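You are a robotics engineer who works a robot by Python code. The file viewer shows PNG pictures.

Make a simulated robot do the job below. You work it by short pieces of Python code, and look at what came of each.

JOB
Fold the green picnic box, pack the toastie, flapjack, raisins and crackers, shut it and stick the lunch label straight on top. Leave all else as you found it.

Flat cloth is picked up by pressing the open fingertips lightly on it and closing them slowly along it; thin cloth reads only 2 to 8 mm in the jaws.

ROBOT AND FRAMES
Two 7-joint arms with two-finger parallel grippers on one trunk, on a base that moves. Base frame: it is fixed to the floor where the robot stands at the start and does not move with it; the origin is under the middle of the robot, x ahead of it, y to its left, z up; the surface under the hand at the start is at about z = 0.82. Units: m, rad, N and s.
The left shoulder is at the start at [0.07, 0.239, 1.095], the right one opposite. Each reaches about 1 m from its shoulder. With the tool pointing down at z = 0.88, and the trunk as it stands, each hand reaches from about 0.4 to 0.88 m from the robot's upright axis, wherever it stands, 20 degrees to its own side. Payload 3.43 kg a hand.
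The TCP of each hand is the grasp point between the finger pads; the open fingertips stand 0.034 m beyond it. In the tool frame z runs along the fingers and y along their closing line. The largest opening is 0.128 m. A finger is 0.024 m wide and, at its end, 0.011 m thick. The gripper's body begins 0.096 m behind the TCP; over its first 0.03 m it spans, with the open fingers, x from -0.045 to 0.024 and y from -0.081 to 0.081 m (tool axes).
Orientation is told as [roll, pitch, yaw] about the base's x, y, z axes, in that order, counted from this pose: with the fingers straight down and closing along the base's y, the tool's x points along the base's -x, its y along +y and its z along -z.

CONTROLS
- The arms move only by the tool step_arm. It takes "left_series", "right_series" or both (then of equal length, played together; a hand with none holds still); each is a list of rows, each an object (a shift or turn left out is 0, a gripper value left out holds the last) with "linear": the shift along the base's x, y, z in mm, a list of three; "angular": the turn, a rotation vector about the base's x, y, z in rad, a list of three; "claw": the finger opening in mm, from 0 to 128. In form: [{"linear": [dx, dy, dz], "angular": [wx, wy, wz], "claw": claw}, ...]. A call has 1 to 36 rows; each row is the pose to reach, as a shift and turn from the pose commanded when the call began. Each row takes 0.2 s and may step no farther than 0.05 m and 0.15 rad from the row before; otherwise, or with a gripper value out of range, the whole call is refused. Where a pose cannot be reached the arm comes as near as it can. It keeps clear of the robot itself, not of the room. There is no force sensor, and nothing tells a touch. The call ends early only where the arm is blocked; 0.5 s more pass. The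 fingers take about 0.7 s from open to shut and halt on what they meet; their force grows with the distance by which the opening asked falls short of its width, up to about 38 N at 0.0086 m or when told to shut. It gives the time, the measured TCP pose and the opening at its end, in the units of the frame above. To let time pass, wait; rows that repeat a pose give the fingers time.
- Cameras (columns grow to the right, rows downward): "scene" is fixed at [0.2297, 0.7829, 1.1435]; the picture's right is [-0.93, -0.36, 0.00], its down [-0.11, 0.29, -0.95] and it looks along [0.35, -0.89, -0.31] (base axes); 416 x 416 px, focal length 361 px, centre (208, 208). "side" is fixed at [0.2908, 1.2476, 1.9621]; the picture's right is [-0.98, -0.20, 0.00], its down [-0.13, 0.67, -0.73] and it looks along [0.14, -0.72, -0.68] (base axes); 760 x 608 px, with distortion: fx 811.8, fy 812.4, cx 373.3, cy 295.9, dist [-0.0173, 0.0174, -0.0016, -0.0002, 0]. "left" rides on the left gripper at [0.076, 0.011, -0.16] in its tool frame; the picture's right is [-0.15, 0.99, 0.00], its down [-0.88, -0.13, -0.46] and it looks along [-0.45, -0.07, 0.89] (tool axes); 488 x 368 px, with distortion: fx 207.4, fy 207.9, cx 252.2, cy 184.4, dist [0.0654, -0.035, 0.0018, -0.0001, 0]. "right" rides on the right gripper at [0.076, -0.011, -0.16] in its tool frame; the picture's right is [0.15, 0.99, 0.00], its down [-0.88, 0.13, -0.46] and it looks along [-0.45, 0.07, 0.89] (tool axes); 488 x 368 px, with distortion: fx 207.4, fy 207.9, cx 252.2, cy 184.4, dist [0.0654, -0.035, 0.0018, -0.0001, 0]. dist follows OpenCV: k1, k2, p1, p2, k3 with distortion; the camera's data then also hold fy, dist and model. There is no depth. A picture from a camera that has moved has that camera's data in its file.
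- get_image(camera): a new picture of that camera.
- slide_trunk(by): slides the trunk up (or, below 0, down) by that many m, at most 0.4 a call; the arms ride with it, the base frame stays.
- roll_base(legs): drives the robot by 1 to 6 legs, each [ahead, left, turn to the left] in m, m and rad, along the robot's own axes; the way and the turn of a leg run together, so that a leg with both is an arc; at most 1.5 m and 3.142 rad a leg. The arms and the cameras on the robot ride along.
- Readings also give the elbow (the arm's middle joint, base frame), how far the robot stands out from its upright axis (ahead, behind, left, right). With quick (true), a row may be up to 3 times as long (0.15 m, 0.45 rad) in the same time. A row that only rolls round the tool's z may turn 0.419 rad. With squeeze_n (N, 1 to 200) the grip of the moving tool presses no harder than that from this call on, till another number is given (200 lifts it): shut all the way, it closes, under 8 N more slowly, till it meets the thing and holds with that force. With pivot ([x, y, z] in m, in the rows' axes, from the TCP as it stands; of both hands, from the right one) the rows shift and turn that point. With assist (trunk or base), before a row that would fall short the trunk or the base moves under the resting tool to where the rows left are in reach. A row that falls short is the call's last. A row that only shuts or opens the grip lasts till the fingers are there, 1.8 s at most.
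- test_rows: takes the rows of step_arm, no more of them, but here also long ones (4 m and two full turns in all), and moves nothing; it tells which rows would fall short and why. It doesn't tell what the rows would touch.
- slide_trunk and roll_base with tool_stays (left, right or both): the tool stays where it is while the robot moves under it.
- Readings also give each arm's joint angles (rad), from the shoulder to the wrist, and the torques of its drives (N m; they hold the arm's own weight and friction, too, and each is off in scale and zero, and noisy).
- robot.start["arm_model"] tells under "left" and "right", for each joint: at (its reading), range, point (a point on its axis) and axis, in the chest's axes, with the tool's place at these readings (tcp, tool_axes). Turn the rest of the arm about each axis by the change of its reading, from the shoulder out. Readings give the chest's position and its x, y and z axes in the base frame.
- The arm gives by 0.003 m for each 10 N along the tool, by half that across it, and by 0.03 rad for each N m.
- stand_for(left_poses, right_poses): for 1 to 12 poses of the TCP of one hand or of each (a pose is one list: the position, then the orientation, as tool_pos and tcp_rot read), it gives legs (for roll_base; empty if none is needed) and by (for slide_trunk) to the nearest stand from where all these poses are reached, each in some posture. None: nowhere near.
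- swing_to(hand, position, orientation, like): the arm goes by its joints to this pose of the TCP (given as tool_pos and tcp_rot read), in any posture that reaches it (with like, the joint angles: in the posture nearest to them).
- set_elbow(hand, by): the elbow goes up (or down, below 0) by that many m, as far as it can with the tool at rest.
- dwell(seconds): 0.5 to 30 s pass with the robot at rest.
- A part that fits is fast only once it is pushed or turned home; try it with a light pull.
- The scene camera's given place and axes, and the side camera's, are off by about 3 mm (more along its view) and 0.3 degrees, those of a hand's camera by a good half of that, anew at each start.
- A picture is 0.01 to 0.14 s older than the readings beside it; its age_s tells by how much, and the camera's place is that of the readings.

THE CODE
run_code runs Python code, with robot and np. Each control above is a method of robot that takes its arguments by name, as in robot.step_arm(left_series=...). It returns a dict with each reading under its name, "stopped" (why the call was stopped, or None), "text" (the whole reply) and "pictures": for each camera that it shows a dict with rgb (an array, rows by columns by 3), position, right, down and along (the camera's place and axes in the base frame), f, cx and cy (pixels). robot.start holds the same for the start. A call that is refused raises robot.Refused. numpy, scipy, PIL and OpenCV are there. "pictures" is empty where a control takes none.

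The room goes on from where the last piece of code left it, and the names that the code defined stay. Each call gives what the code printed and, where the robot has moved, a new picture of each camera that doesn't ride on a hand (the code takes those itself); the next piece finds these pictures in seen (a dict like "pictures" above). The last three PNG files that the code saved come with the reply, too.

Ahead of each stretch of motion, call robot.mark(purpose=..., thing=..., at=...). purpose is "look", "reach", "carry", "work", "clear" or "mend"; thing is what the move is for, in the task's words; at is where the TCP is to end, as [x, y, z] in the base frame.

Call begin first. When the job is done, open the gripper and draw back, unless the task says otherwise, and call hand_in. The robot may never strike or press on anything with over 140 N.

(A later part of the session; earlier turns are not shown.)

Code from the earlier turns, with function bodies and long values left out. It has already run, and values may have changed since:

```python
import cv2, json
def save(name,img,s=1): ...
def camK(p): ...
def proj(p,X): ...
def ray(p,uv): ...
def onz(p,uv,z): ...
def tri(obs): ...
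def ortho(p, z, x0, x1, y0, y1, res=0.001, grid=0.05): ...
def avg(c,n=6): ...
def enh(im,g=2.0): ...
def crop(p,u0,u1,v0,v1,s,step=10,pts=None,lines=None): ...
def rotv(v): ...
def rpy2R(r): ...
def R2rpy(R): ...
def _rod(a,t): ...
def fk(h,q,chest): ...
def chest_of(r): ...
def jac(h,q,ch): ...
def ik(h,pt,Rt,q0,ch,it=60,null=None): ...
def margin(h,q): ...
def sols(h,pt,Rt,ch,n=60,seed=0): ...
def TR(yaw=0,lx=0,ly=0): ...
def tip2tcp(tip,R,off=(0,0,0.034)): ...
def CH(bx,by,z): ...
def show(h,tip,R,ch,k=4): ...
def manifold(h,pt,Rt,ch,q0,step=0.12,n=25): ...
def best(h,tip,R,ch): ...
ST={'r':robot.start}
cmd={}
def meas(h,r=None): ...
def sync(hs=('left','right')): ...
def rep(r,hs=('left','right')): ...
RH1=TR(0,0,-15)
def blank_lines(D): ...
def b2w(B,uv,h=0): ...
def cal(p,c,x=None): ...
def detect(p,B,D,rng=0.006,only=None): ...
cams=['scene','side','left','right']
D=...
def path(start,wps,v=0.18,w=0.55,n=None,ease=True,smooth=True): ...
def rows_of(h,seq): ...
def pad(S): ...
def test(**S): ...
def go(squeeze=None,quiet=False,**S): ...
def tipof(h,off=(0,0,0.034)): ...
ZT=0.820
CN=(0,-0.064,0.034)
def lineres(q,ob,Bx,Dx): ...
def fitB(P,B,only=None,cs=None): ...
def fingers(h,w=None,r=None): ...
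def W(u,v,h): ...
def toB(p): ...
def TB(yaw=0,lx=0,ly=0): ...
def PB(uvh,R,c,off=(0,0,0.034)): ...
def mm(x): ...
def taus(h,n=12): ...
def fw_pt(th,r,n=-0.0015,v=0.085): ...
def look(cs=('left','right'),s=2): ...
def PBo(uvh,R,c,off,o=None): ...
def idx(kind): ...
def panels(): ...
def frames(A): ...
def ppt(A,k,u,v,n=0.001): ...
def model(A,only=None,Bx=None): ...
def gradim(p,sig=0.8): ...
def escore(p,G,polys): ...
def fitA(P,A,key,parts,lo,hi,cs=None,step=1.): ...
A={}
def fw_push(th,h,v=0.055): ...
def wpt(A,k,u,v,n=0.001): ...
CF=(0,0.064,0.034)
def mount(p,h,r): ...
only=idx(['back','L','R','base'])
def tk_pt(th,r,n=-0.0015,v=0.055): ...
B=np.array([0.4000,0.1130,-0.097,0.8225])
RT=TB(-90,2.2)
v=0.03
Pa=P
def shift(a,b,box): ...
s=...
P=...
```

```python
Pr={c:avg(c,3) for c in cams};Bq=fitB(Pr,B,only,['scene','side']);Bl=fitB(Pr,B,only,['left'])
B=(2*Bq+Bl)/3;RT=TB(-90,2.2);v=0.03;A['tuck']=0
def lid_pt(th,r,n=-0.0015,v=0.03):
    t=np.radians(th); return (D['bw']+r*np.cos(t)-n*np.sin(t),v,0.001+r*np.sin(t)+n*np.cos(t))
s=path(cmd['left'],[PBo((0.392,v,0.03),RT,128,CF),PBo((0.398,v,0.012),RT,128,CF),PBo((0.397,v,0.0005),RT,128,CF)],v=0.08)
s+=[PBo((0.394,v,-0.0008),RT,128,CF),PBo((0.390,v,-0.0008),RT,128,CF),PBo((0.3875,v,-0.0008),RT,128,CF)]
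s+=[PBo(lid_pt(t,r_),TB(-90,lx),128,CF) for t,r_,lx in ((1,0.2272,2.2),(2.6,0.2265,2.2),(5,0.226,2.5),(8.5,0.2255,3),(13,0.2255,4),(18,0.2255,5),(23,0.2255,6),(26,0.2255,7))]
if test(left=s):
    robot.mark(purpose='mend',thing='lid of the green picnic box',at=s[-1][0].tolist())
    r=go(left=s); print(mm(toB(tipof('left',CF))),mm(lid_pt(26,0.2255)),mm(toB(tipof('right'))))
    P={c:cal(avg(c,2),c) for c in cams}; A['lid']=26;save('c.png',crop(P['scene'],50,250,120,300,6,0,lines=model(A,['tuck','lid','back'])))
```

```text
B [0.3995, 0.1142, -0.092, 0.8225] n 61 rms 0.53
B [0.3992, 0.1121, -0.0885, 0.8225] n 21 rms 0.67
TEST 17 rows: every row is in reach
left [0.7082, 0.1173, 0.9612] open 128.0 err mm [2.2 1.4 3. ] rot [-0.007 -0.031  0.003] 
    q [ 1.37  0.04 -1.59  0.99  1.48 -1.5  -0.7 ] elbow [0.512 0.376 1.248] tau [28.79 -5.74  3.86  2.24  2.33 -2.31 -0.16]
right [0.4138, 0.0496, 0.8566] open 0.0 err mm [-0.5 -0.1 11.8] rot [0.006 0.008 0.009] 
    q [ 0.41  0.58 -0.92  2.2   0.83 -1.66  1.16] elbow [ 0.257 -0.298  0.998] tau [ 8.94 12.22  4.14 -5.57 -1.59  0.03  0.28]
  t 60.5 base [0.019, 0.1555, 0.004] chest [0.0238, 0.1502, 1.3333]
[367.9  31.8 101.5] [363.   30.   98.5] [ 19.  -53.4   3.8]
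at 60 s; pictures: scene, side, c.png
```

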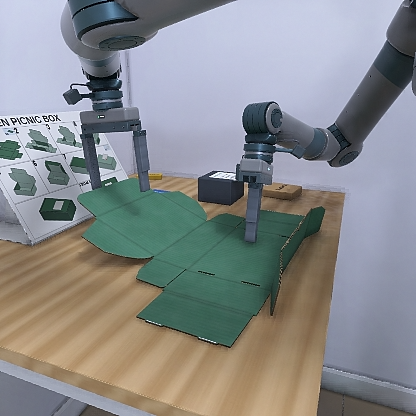

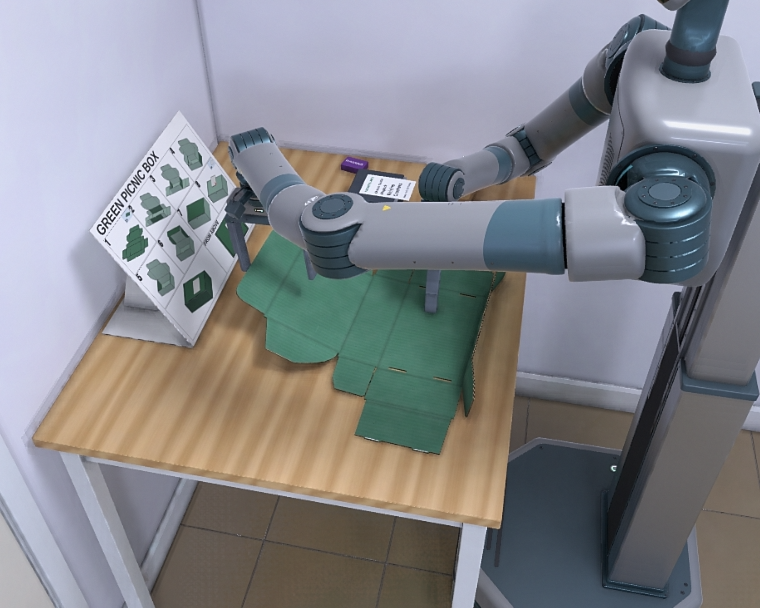

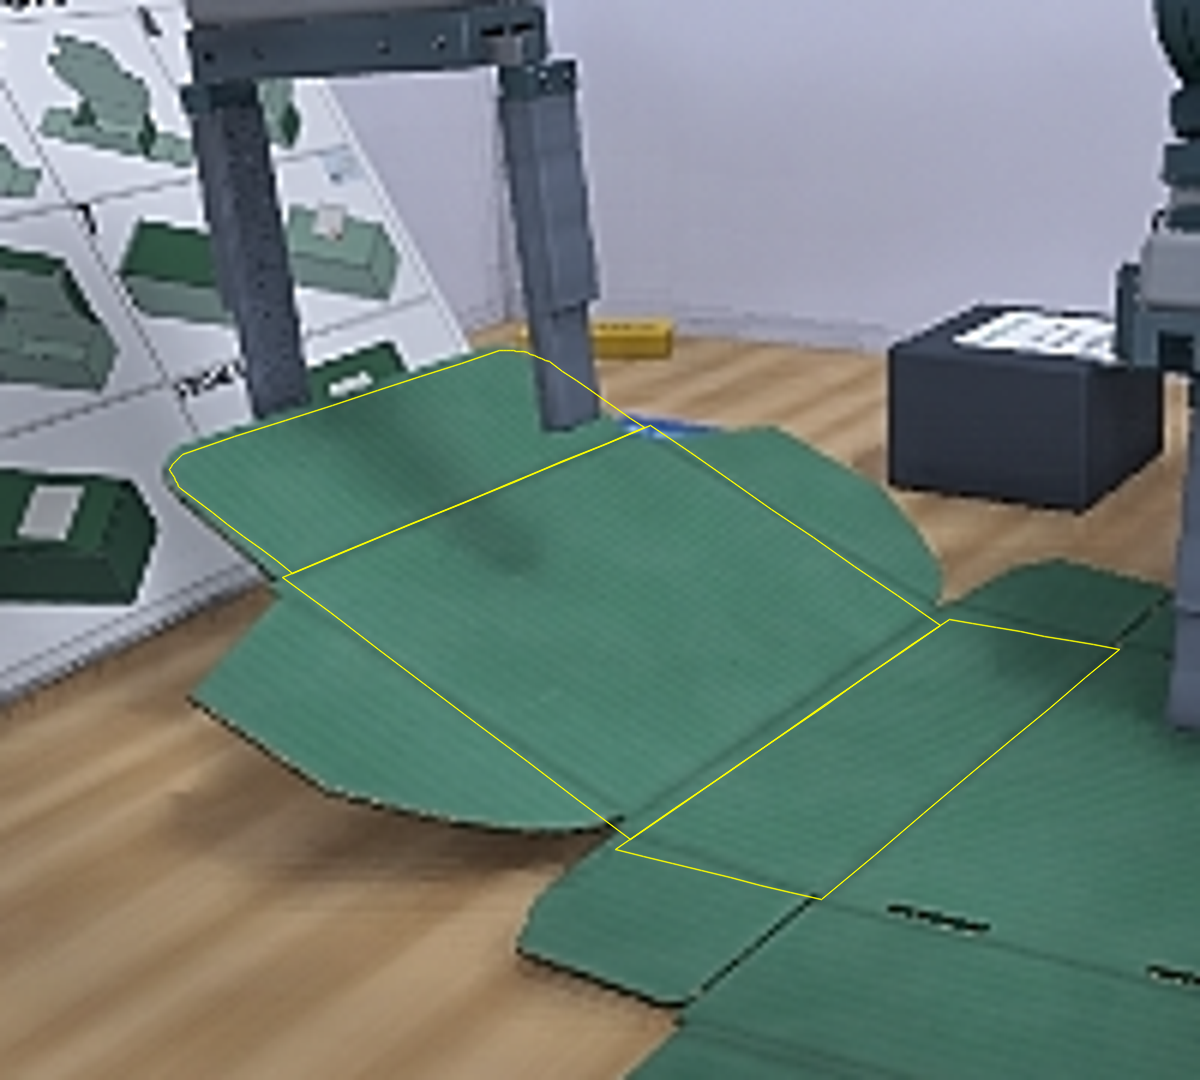

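```python
def hand_parts(h,w):
    w=w/2000.;sg=1 if h=='left' else -1;Bx={}
    for s,n in ((1,'+'),(-1,'-')):
        Bx['tip'+n]=((0,s*(w+.0055),.0165),(.012,.0055,.0175));Bx['fing'+n]=((0,s*(w+.0095),-.0485),(.0125,.0095,.0475))
    Bx['rail']=((0,0,-.111),(.024,max(.066,w+.018),.015));Bx['body']=((-.008,0,-.135),(.037,.062,.026));Bx['cam']=((.082,sg*.011,-.172),(.024,.02,.024))
    return Bx
def sdbox(X,c,hs):
    d=np.abs(X-np.array(c))-np.array(hs);return np.linalg.norm(np.maximum(d,0),axis=1)+np.minimum(d.max(1),0)
def sdcap(X,a,b,r):
    a=np.array(a,float);b=np.array(b,float);t=np.clip((X-a)@(b-a)/max((b-a)@(b-a),1e-12),0,1);return np.linalg.norm(X-a-t[:,None]*(b-a),axis=1)-r
def hand_dist(h,pose,X):
    Y=(X-pose[0])@pose[1];o={k:sdbox(Y,*v).min() for k,v in hand_parts(h,pose[2]).items()}
    o['wrist']=min(sdcap(Y,(0,0,-.17),(0,0,-.236),.045).min(),sdcap(Y,(0,0,-.236),(0,0,-.236),.062).min());return o
_pp={}
def panel_pts(A,parts=None,ds=0.005):
    T=frames(A);out={}
    for k,(par,p0,ax,poly) in panels().items():
        if parts and k not in parts: continue
        if k not in _pp:
            Q=np.array(poly);g=np.stack(np.meshgrid(np.arange(Q[:,0].min(),Q[:,0].max(),ds),np.arange(Q[:,1].min(),Q[:,1].max(),ds)),-1).reshape(-1,2)
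            ins=[cv2.pointPolygonTest((Q*1000).astype(np.float32),(float(a_*1000),float(b_*1000)),False)>=0 for a_,b_ in g]
            e=np.concatenate([np.linspace(Q[i],Q[(i+1)%len(Q)],max(2,int(np.linalg.norm(Q[i]-Q[(i+1)%len(Q)])/0.002))) for i in range(len(Q))])
            _pp[k]=np.c_[np.vstack([g[ins],e]),np.full(sum(ins)+len(e),0.001)]
        X=_pp[k]@T[k][0].T+T[k][1];Y=b2w(B,X[:,:2]);Y[:,2]=ZT+X[:,2];out[k]=Y
    return out
def hand_low(h,pose):
    o={}
    for k,(c,hs) in hand_parts(h,pose[2]).items(): o[k]=(pose[0]+pose[1]@np.array(c))[2]-np.abs(pose[1][2])@np.array(hs)-ZT
    o['wrist']=(pose[0]+pose[1]@np.array([0,0,-.236]))[2]-.062-ZT;return o
def hand_pts(h,pose):
    o=[];g=np.stack(np.meshgrid(*[np.linspace(-1,1,5)]*3),-1).reshape(-1,3)
    for k,(c,hs) in hand_parts(h,pose[2]).items(): o.append(np.array(c)+g*hs)
    n=g[np.linalg.norm(g,axis=1)>0.1];n=n/np.linalg.norm(n,axis=1)[:,None];o+=[np.array([0,0,-.236])+.062*n,np.array([0,0,-.19])+.045*n]
    return np.concatenate(o)@pose[1].T+pose[0]
def check(h,pose,A,lim=0.006,tag='',other=None,skip=()):
    o=[]
    for k,X in panel_pts(A).items():
        if k in skip: continue
        for part,d in hand_dist(h,pose,X).items():
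            if d<lim: o.append('%s/%s %.1f'%(part,k,d*1000))
    o+=['%s/table %.1f'%(k,d*1000) for k,d in hand_low(h,pose).items() if d<lim]
    if other is not None:
        o+=['%s/OTHER %.0f'%(k,d*1000) for k,d in hand_dist(h,pose,hand_pts('right' if h=='left' else 'left',other)).items() if d<0.025]
    print(tag,'; '.join(o) or 'clear')
def TD(d,yaw=0):
    return TB(yaw,np.degrees(np.arctan2(d[0],d[2])),np.degrees(np.arctan2(d[1],d[2])))
def track(h,seq,q=None,ch=None):
    q=np.array(ST['r'][h+'_joint angles']) if q is None else q;ch=ch or chest_of(ST['r']);o=[]
    for p,R,c in seq:
        q,e=ik(h,p,R,q,ch,30);o.append((q,e,fk(h,q,ch)[2][3]))
    return o
RS=TD((0,0.766,0.643))
s=[PBo(lid_pt(t,r_),TB(-90,lx),128,CF) for t,r_,lx in ((23,0.226,6),(19.5,0.229,5),(18,0.236,4))]
s+=path(s[-1],[[s[-1][0]+[0.004,0.03,0.02],TB(-75,0,8),100],[PBo((0.35,0.14,0.075),TD((0,0.5,0.866),-35),20,(0,0,.034))[0],TD((0,0.5,0.866),-35),20],PBo((0.35,0.135,0.03),RS,0,(0,0,.034))],v=0.15,w=0.65)
A_={**A,'lid':14}
for i,x in enumerate(s[2:]): check('left',x,A_,0.012,i)
for q,e,el in track('left',s)[::3]: print(q.round(2),el,round(e,4))
test(left=s)
```

```text
0 clear
1 clear
2 clear
3 clear
4 clear
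5 clear
6 clear
7 clear
8 clear
9 clear
10 clear
11 clear
12 clear
13 clear
14 clear
15 clear
[ 1.35  0.   -1.59  0.9   1.49 -1.49 -0.76] [0.507 0.356 1.239] 0.0
[ 1.33  0.02 -1.59  0.88  1.46 -1.42 -0.73] [0.506 0.362 1.232] 0.0
[ 1.3   0.2  -1.5   1.05  1.51 -1.33 -0.45] [0.501 0.443 1.224] 0.0
[ 1.23  0.3  -1.39  0.96  1.63 -1.28 -0.37] [0.487 0.485 1.202] 0.0
[ 1.16  0.33 -1.29  0.85  1.77 -1.24 -0.25] [0.474 0.499 1.177] 0.0
[ 1.09  0.28 -1.19  0.62  1.92 -1.27 -0.19] [0.467 0.477 1.151] 0.0
TEST 18 rows: every row is in reach
at 60 s; pictures: scene, side
```

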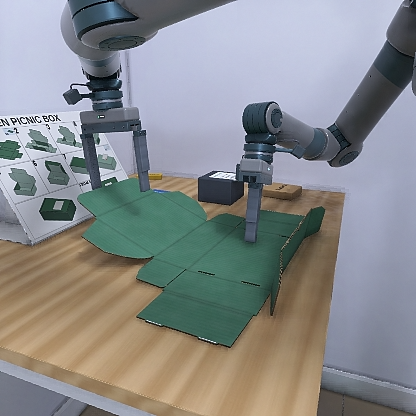

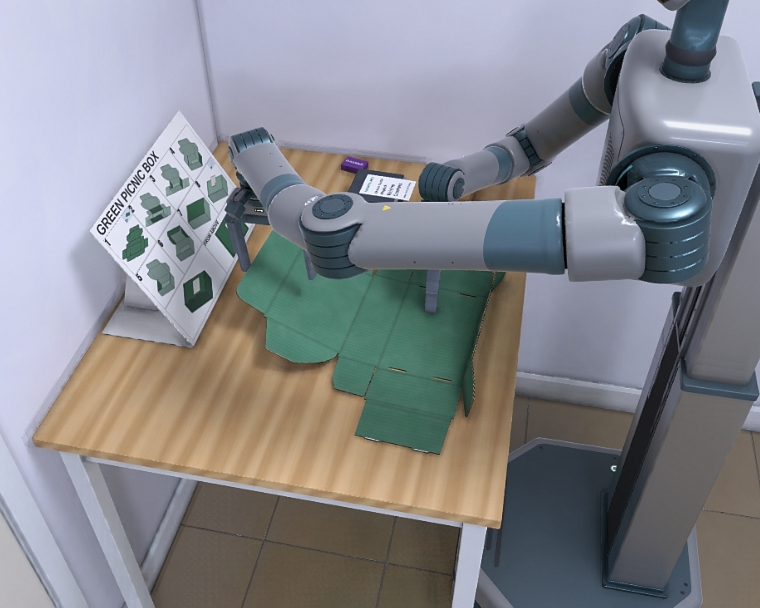

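```python
robot.mark(purpose='reach',thing='underside of the lid',at=s[-1][0].tolist())
r=go(left=s); print(mm(toB(tipof('left'))))
P=look(); Pr={c:avg(c,3) for c in cams}; B=fitB(Pr,B,idx(['L','R','base']),['scene','side','right'])
A['back']=0
for k in range(2):
    fitA(P,A,'lid',['lid','tuck','flL','flR'],0,25,cs=['scene','left','side'],step=.5);fitA(P,A,'back',['back','ebL','ebR'],0,8,cs=['scene'],step=.5)
save('c.png',crop(P['scene'],20,250,120,300,6,0,lines=model(A,['tuck','lid','back','flL','ebL'])))
```

```text
left [0.7624, 0.2442, 0.8721] open 0.0 err mm [-1.6  2.   2.1] rot [ 0.    -0.001  0.001] 
    q [ 1.04  0.27 -1.1   0.58  1.95 -1.27 -0.11] elbow [0.462 0.48  1.129] tau [34.94  1.77  3.24  3.13  0.63 -0.71 -0.17]
right [0.4139, 0.0497, 0.8566] open 0.0 err mm [-0.4 -0.  11.8] rot [0.001 0.004 0.004] 
    q [ 0.42  0.58 -0.92  2.2   0.83 -1.66  1.16] elbow [ 0.256 -0.299  1.   ] tau [ 8.59 11.18  3.59 -5.14 -1.44  0.22  0.2 ]
  t 64.6 base [0.019, 0.1555, 0.004] chest [0.0223, 0.1517, 1.3325]
[349.7 137.   30.2]
B [0.3998, 0.1139, -0.0819, 0.8225] n 25 rms 0.88
lid 0.0 {'scene': 0.0, 'left': 0.5, 'side': 1.0}
back 0.0 {'scene': 0.0}
lid 0.0 {'scene': 0.0, 'left': 0.5, 'side': 1.0}
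back 0.0 {'scene': 0.0}
at 65 s; pictures: scene, side, a.png, c.png
```

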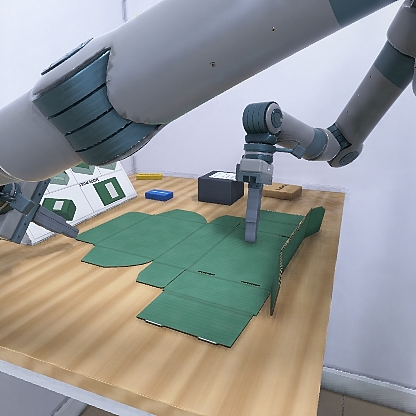

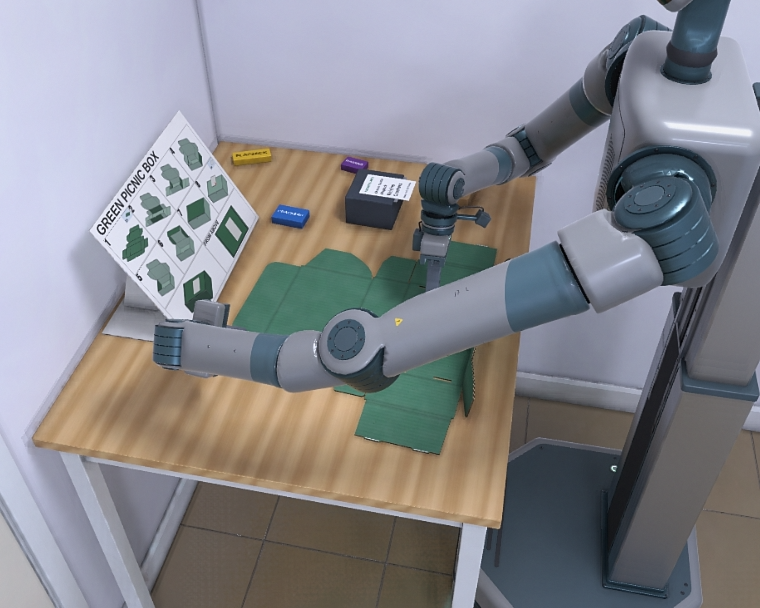

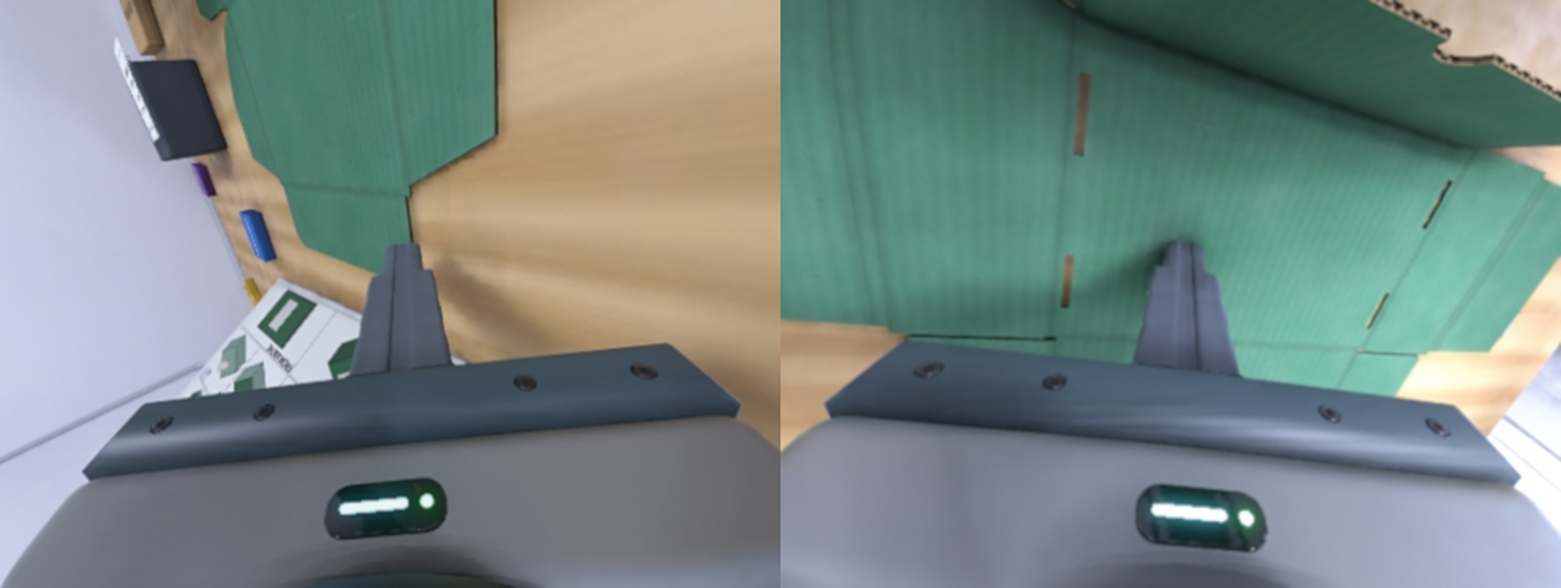

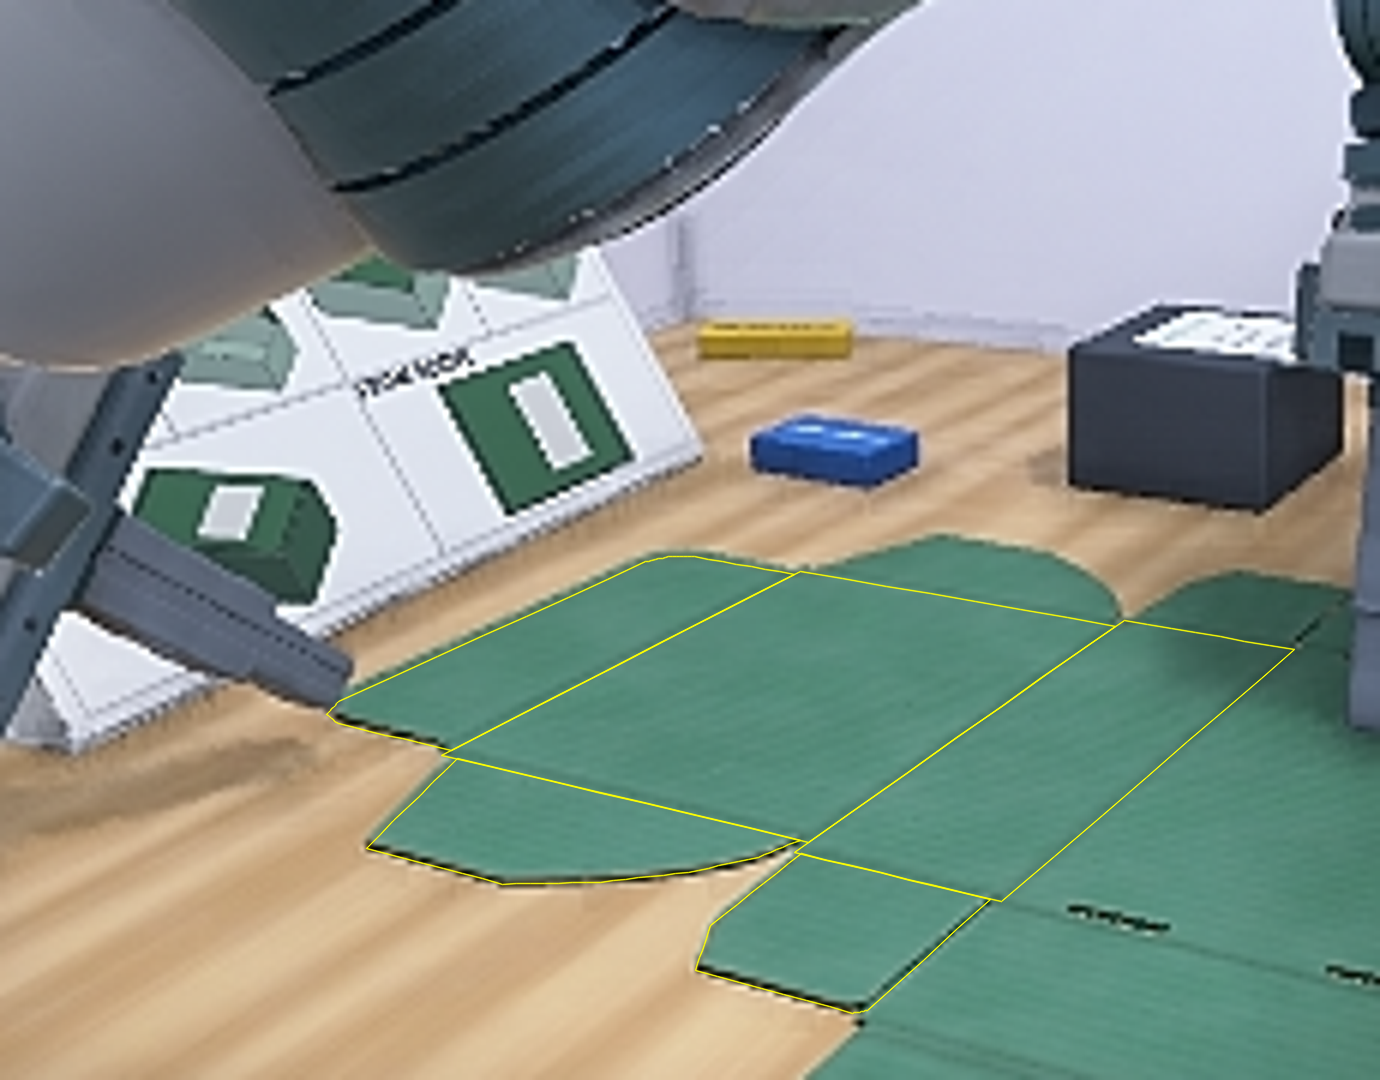

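```python
Pr={c:avg(c,3) for c in cams};B=fitB(Pr,B,only,['scene','side']);A['lid']=0
RT=TB(-90,2.2);v=0.055;RH=TB(0,0,-15)
pr=cmd['right'][0]
sr=[[pr+[0,0,0.012],RH1,0]]
sr+=path(sr[-1],[PB((0.04,-0.053,0.025),RH,0),PB((0.23,-0.05,0.025),RH,0),PB((0.25,-0.05,0.008),RH,0)],v=0.16)+[PB((0.25,-0.05,0.0),RH,0),PB((0.25,-0.05,-0.006),RH,0)]
sl=path(cmd['left'],[PB((0.35,0.11,0.06),TD((0,0.4,0.9),-40),70),PBo((0.397,v,0.02),RT,128,CF)],v=0.15,w=0.65)
sl+=[PBo((0.398,v,0.008),RT,128,CF),PBo((0.397,v,0.001),RT,128,CF)]
S,n=pad(dict(left=sl,right=sr))
for i in range(0,n,2): check('left',S['left'][i],A,0.002,i,other=S['right'][i])
if test(left=sl,right=sr):
    robot.mark(purpose='mend',thing='tuck flap of the green picnic box',at=sl[-1][0].tolist())
    r=go(left=sl,right=sr); print(mm(toB(tipof('left',CF))),mm(toB(tipof('left',CN))),mm(toB(tipof('right'))))
    P=look(); save('b.png',crop(P['left'],280,370,110,210,10,10))
```

```text
B [0.399, 0.1144, -0.0876, 0.8225] n 62 rms 0.43
0 clear
2 clear
4 clear
6 clear
8 clear
10 clear
12 clear
14 clear
16 tip+/table -1.3
TEST 17 rows: every row is in reach
left [0.737, 0.1422, 0.8578] open 127.9 err mm [-1.4  2.3  2.3] rot [ 0.002 -0.001 -0.002] 
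    q [ 1.24 -0.03 -1.61  0.72  1.39 -1.33 -0.88] elbow [0.494 0.346 1.192] tau [36.   -4.63  4.41  0.34 -0.27 -0.65 -0.04]
right [0.643, 0.0321, 0.8555] open 0.0 err mm [ 0.1 -1.9  8.7] rot [ 0.003  0.006 -0.   ] 
    q [ 0.72  0.4  -0.83  1.52  0.96 -1.57  0.84] elbow [ 0.372 -0.235  1.045] tau [19.69  5.46  3.14 -1.87 -1.15  0.98  0.16]
  t 68.4 base [0.019, 0.1555, 0.004] chest [0.0227, 0.1516, 1.3328]
[396.9  57.2   1.4] [269.   57.4   6.3] [250.1 -51.8   2.7]
at 68 s; pictures: scene, side, a.png, b.png
```

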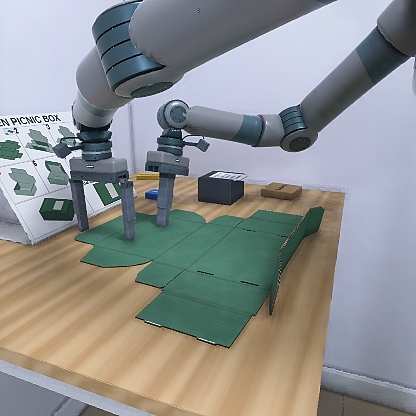

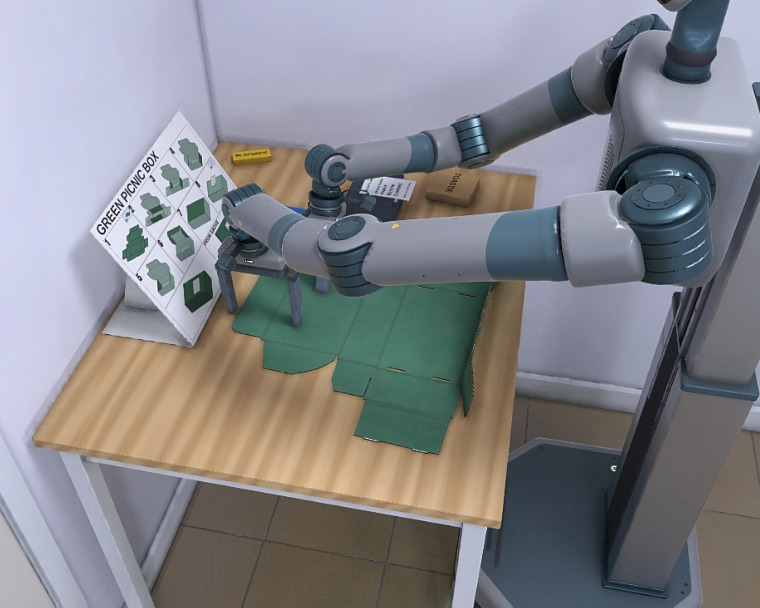

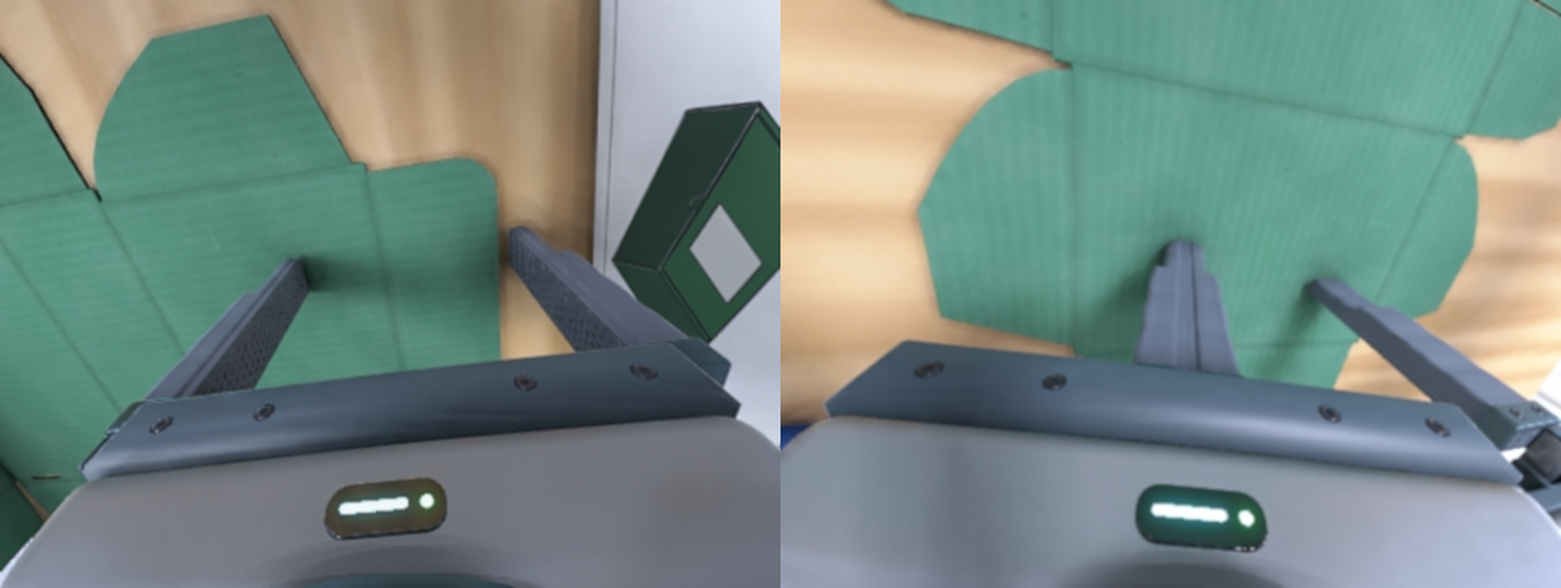

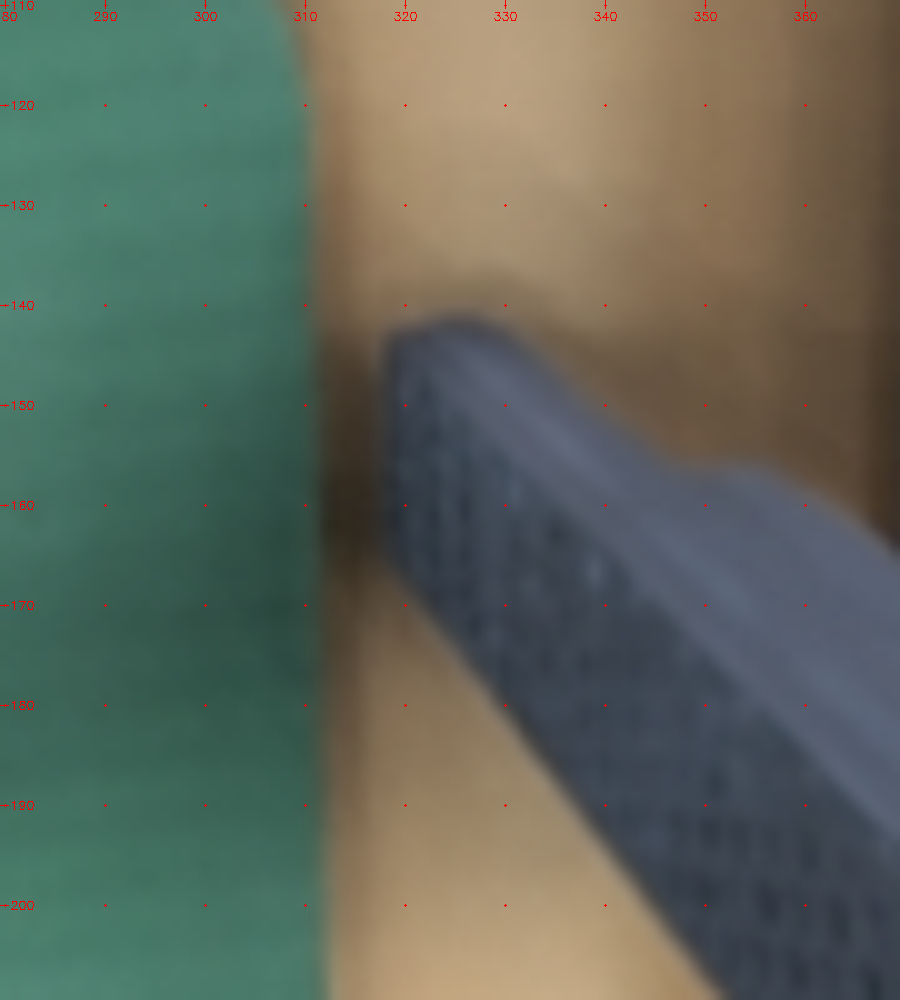

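```python
OFF=np.array([0.0015,0,-0.0025])
s=[PBo((0.396,v,0.0),RT,128,CF),PBo((0.394,v,-0.0008),RT,128,CF),PBo((0.390,v,-0.0008),RT,128,CF),PBo((0.3875,v,-0.0008),RT,128,CF)]
s+=[PBo(tk_pt(t,r_,v=v),RT,128,CF) for t,r_ in ((3,0.0678),(8,0.0672),(14,0.0668),(22,0.0665),(33,0.0665),(45,0.0668),(57,0.067),(68,0.0675),(78,0.068),(84,0.068))]
sr=path(cmd['right'],[(cmd['right'][0]+[0,0,-0.003],None,0)],n=2)
robot.mark(purpose='work',thing='tuck flap of the green picnic box',at=s[-1][0].tolist())
r=go(left=s,right=sr); print(mm(toB(tipof('left',CF))),mm(tk_pt(84,0.068)),mm(toB(tipof('right'))))
P=look(); fitA(P,A,'tuck',['tuck'],0,100,cs=['scene','left','side']);save('c.png',crop(P['scene'],60,200,160,275,9,0,lines=model(A,['tuck','lid'])))
```

```text
left [0.669, 0.1466, 0.9269] open 127.9 err mm [-0.5  0.6  4.5] rot [ 0.002 -0.009  0.001] 
    q [ 1.33  0.17 -1.65  1.28  1.4  -1.41 -0.52] elbow [0.503 0.428 1.23 ] tau [30.64 -2.78  7.28  0.51  0.82 -1.2  -0.18]
right [0.6427, 0.0338, 0.855] open 0.0 err mm [-0.2 -0.2 11.2] rot [0.006 0.005 0.004] 
    q [ 0.73  0.41 -0.85  1.52  0.97 -1.56  0.84] elbow [ 0.376 -0.234  1.046] tau [15.98  7.19  1.68 -4.08 -1.56  1.23  0.26]
  t 71.6 base [0.0189, 0.1554, 0.004] chest [0.0221, 0.1512, 1.333]
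[329.1  55.9  71. ] [327.9  55.   68.5] [249.6 -50.    2.2]
tuck 84.0 {'scene': 82.0, 'left': 84.0, 'side': 80.0}
at 72 s; pictures: scene, side, a.png, c.png
```

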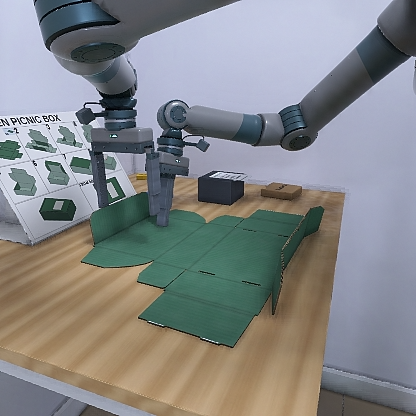

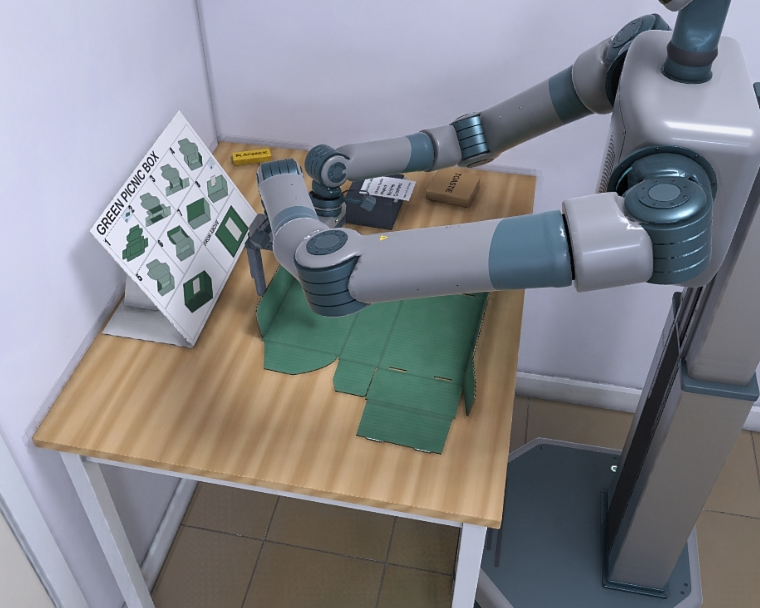

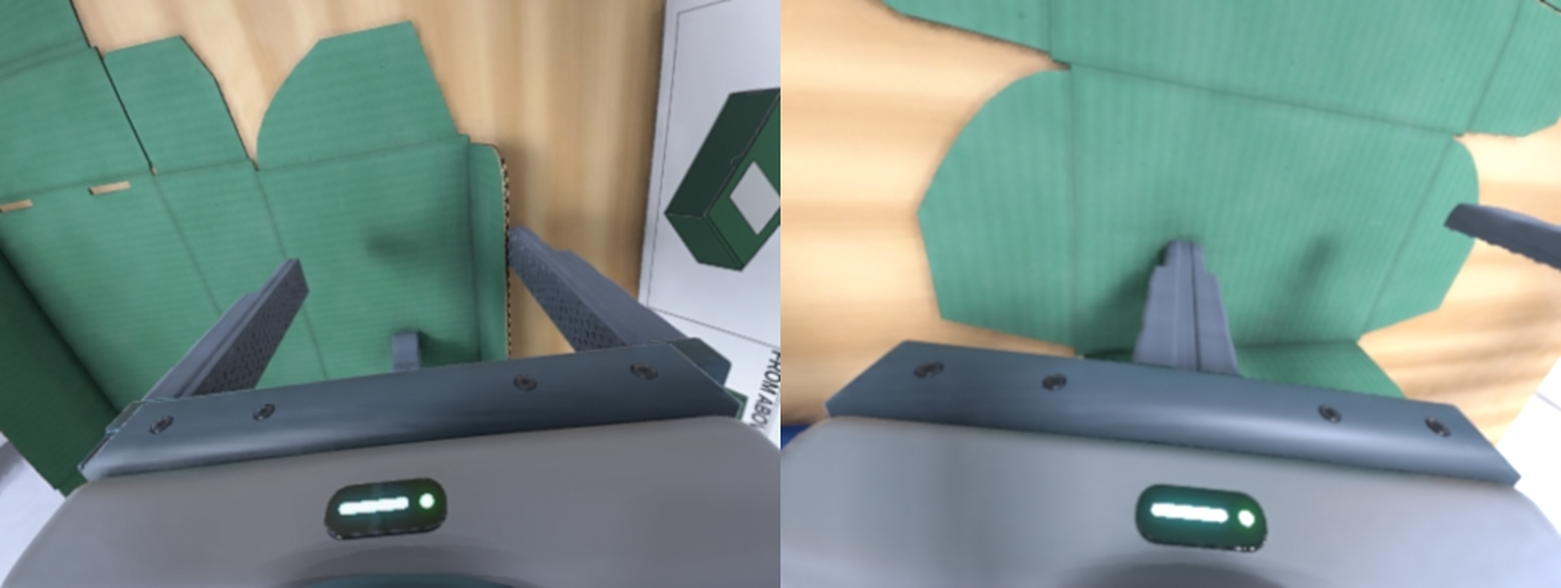

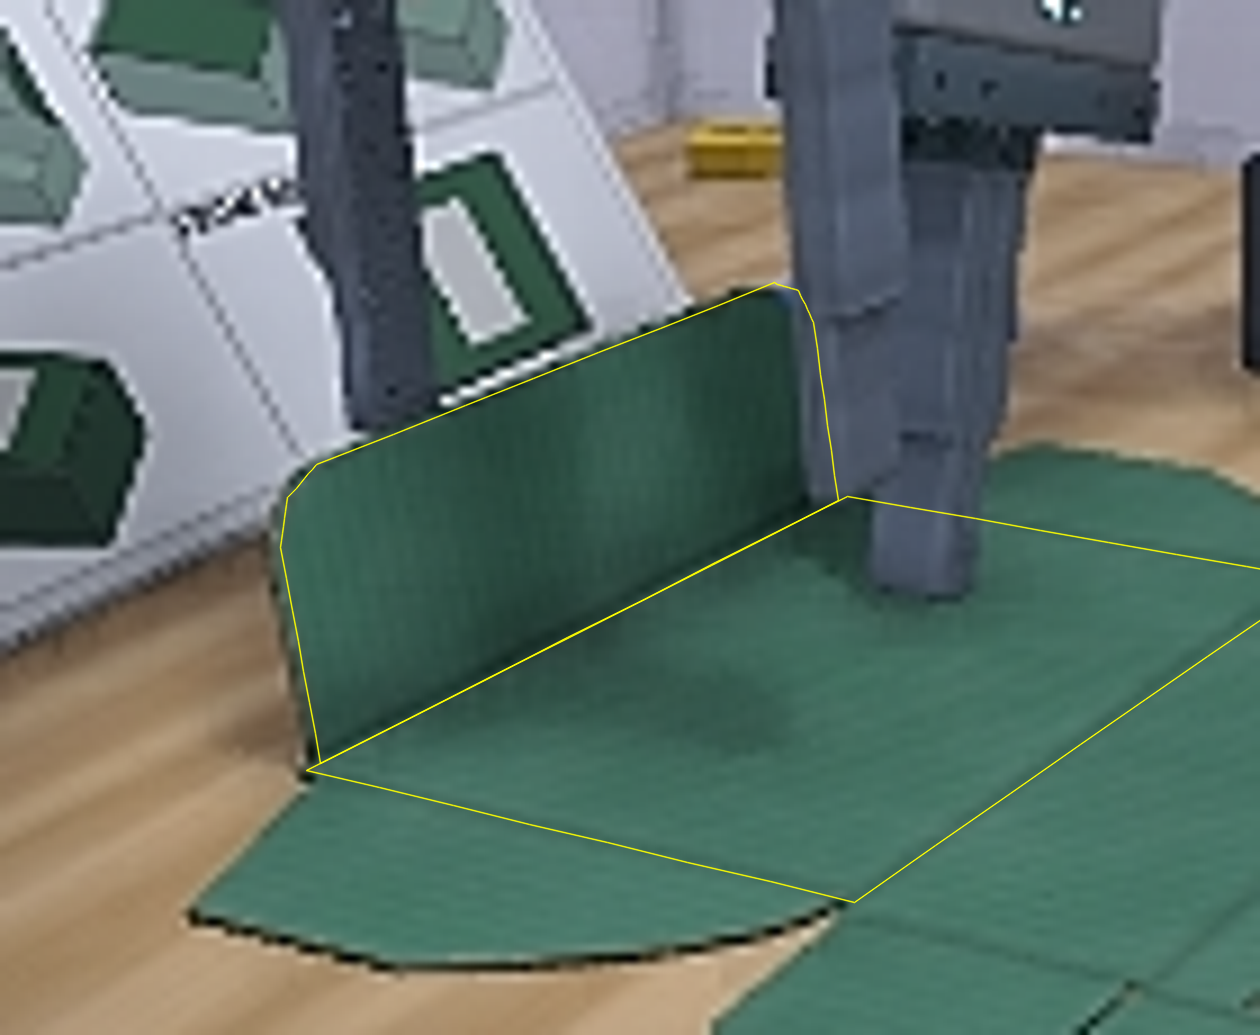

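```python
s=[PBo(tk_pt(t,r_,v=v),RT,128,CF) for t,r_ in ((90,0.066),(100,0.064),(108,0.0625),(111,0.062))]
robot.mark(purpose='work',thing='tuck flap of the green picnic box',at=s[-1][0].tolist())
r=go(left=s,quiet=True); print(mm(toB(tipof('left',CF))))
P={c:cal(avg(c,1),c) for c in ['scene','left']}; fitA(P,A,'tuck',['tuck'],30,120,cs=['scene','left'])
s=path(cmd['left'],[PBo((0.32,v,0.062),RT,128,CF),PBo((0.352,v+0.005,0.062),RT,128,CF),PBo((0.375,v+0.02,0.075),RT,128,CF)],v=0.1)
s+=path(s[-1],[[s[-1][0]+[0.012,0.06,0.012],TB(-65,0,10),90],PBo((0.36,0.16,0.07),TD((0,0.5,0.866),-30),20,(0,0,.034)),PBo((0.365,0.135,0.025),TD((-0.08,0.766,0.643)),0,(0,0,.034))],v=0.15,w=0.65)
RH2=TB(0,-12,-15)
pr=cmd['right'][0]
sr=[[pr,RH,0]]*4+[[pr+[0,0,0.014],RH,0]]
sr+=path(sr[-1],[PB((0.23,-0.05,0.025),RH,0),PB((-0.02,-0.05,0.025),RH2,0),PB((-0.042,-0.05,0.009),RH2,0)],v=0.18)+[PB((-0.042,-0.05,0.001),RH2,0),PB((-0.042,-0.05,-0.006),RH2,0)]
A_={**A,'tuck':52};S,n=pad(dict(left=s,right=sr))
for i in range(4,n,2): check('left',S['left'][i],A_,0.004,i,other=S['right'][i])
check('right',sr[-3],A_,0.012,'R')
test(left=s,right=sr)
```

```text
[299.9  54.5  61.4]
tuck 106.0 {'scene': 108.0, 'left': 106.0}
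4 clear
6 clear
8 clear
10 clear
12 clear
14 clear
16 clear
18 clear
20 clear
R tip+/base 6.1; tip-/base 3.2; tip+/table 6.6; tip-/table 3.8
TEST 21 rows: every row is in reach
at 73 s; pictures: scene, side
```

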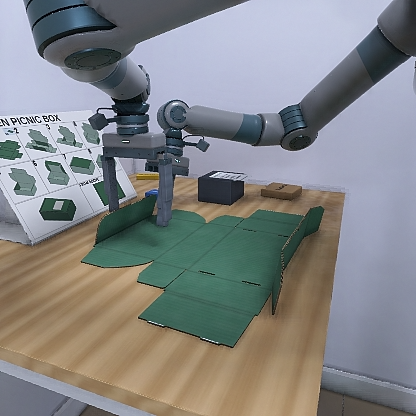

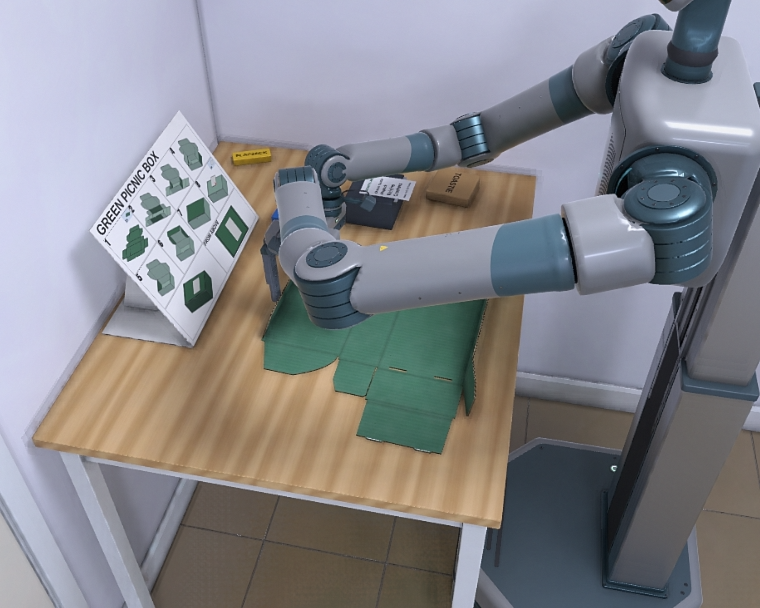

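```python
sr=[sr[0]]+sr[:-1]+[PB((-0.042,-0.05,-0.004),RH2,0)]
print(track('right',sr)[-1])
robot.mark(purpose='reach',thing='underside of the tuck flap',at=s[-1][0].tolist())
r=go(left=s,right=sr); print(mm(toB(tipof('left'))),mm(toB(tipof('right'))))
Pr={c:avg(c,3) for c in cams}; B=fitB(Pr,B,only,['scene','side']);P=look()
fitA(P,A,'tuck',['tuck'],10,80,cs=['scene','left','side']);fitA(P,A,'front',['front'],70,100,cs=['scene','right'],step=.5)
save('c.png',crop(P['scene'],20,350,150,350,4.5,0,lines=model(A,['tuck','lid','front'])))
```

```text
(array([ 0.247,  0.593, -1.071,  2.406,  0.381, -1.643,  1.361]), np.float64(5.494668871678728e-05), array([ 0.192, -0.304,  0.977]))
left [0.7746, 0.2449, 0.8652] open 0.0 err mm [-0.9  1.9  0.9] rot [ 0.003 -0.001  0.001] 
    q [ 1.02  0.3  -1.12  0.63  1.96 -1.17 -0.13] elbow [0.454 0.49  1.128] tau [35.23  1.13  3.76  2.51  0.57 -0.64 -0.13]
right [0.3466, 0.0601, 0.857] open 0.0 err mm [ 1.4 -0.2  8.8] rot [ 0.006 -0.007 -0.   ] 
    q [ 0.23  0.59 -1.05  2.44  0.37 -1.67  1.35] elbow [ 0.19  -0.302  0.977] tau [ 0.35 12.9  -0.23 -3.7   0.8  -1.11  0.24]
  t 78.0 base [0.019, 0.1555, 0.004] chest [0.0225, 0.1538, 1.3325]
[365.5 137.   23.3] [-40.4 -49.9   4.9]
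B [0.3995, 0.1131, -0.0747, 0.8225] n 57 rms 0.53
tuck 53.0 {'scene': 51.0, 'left': 54.0, 'side': 49.0}
front 82.5 {'scene': 82.0, 'right': 81.0}
at 78 s; pictures: scene, side, a.png, c.png
```

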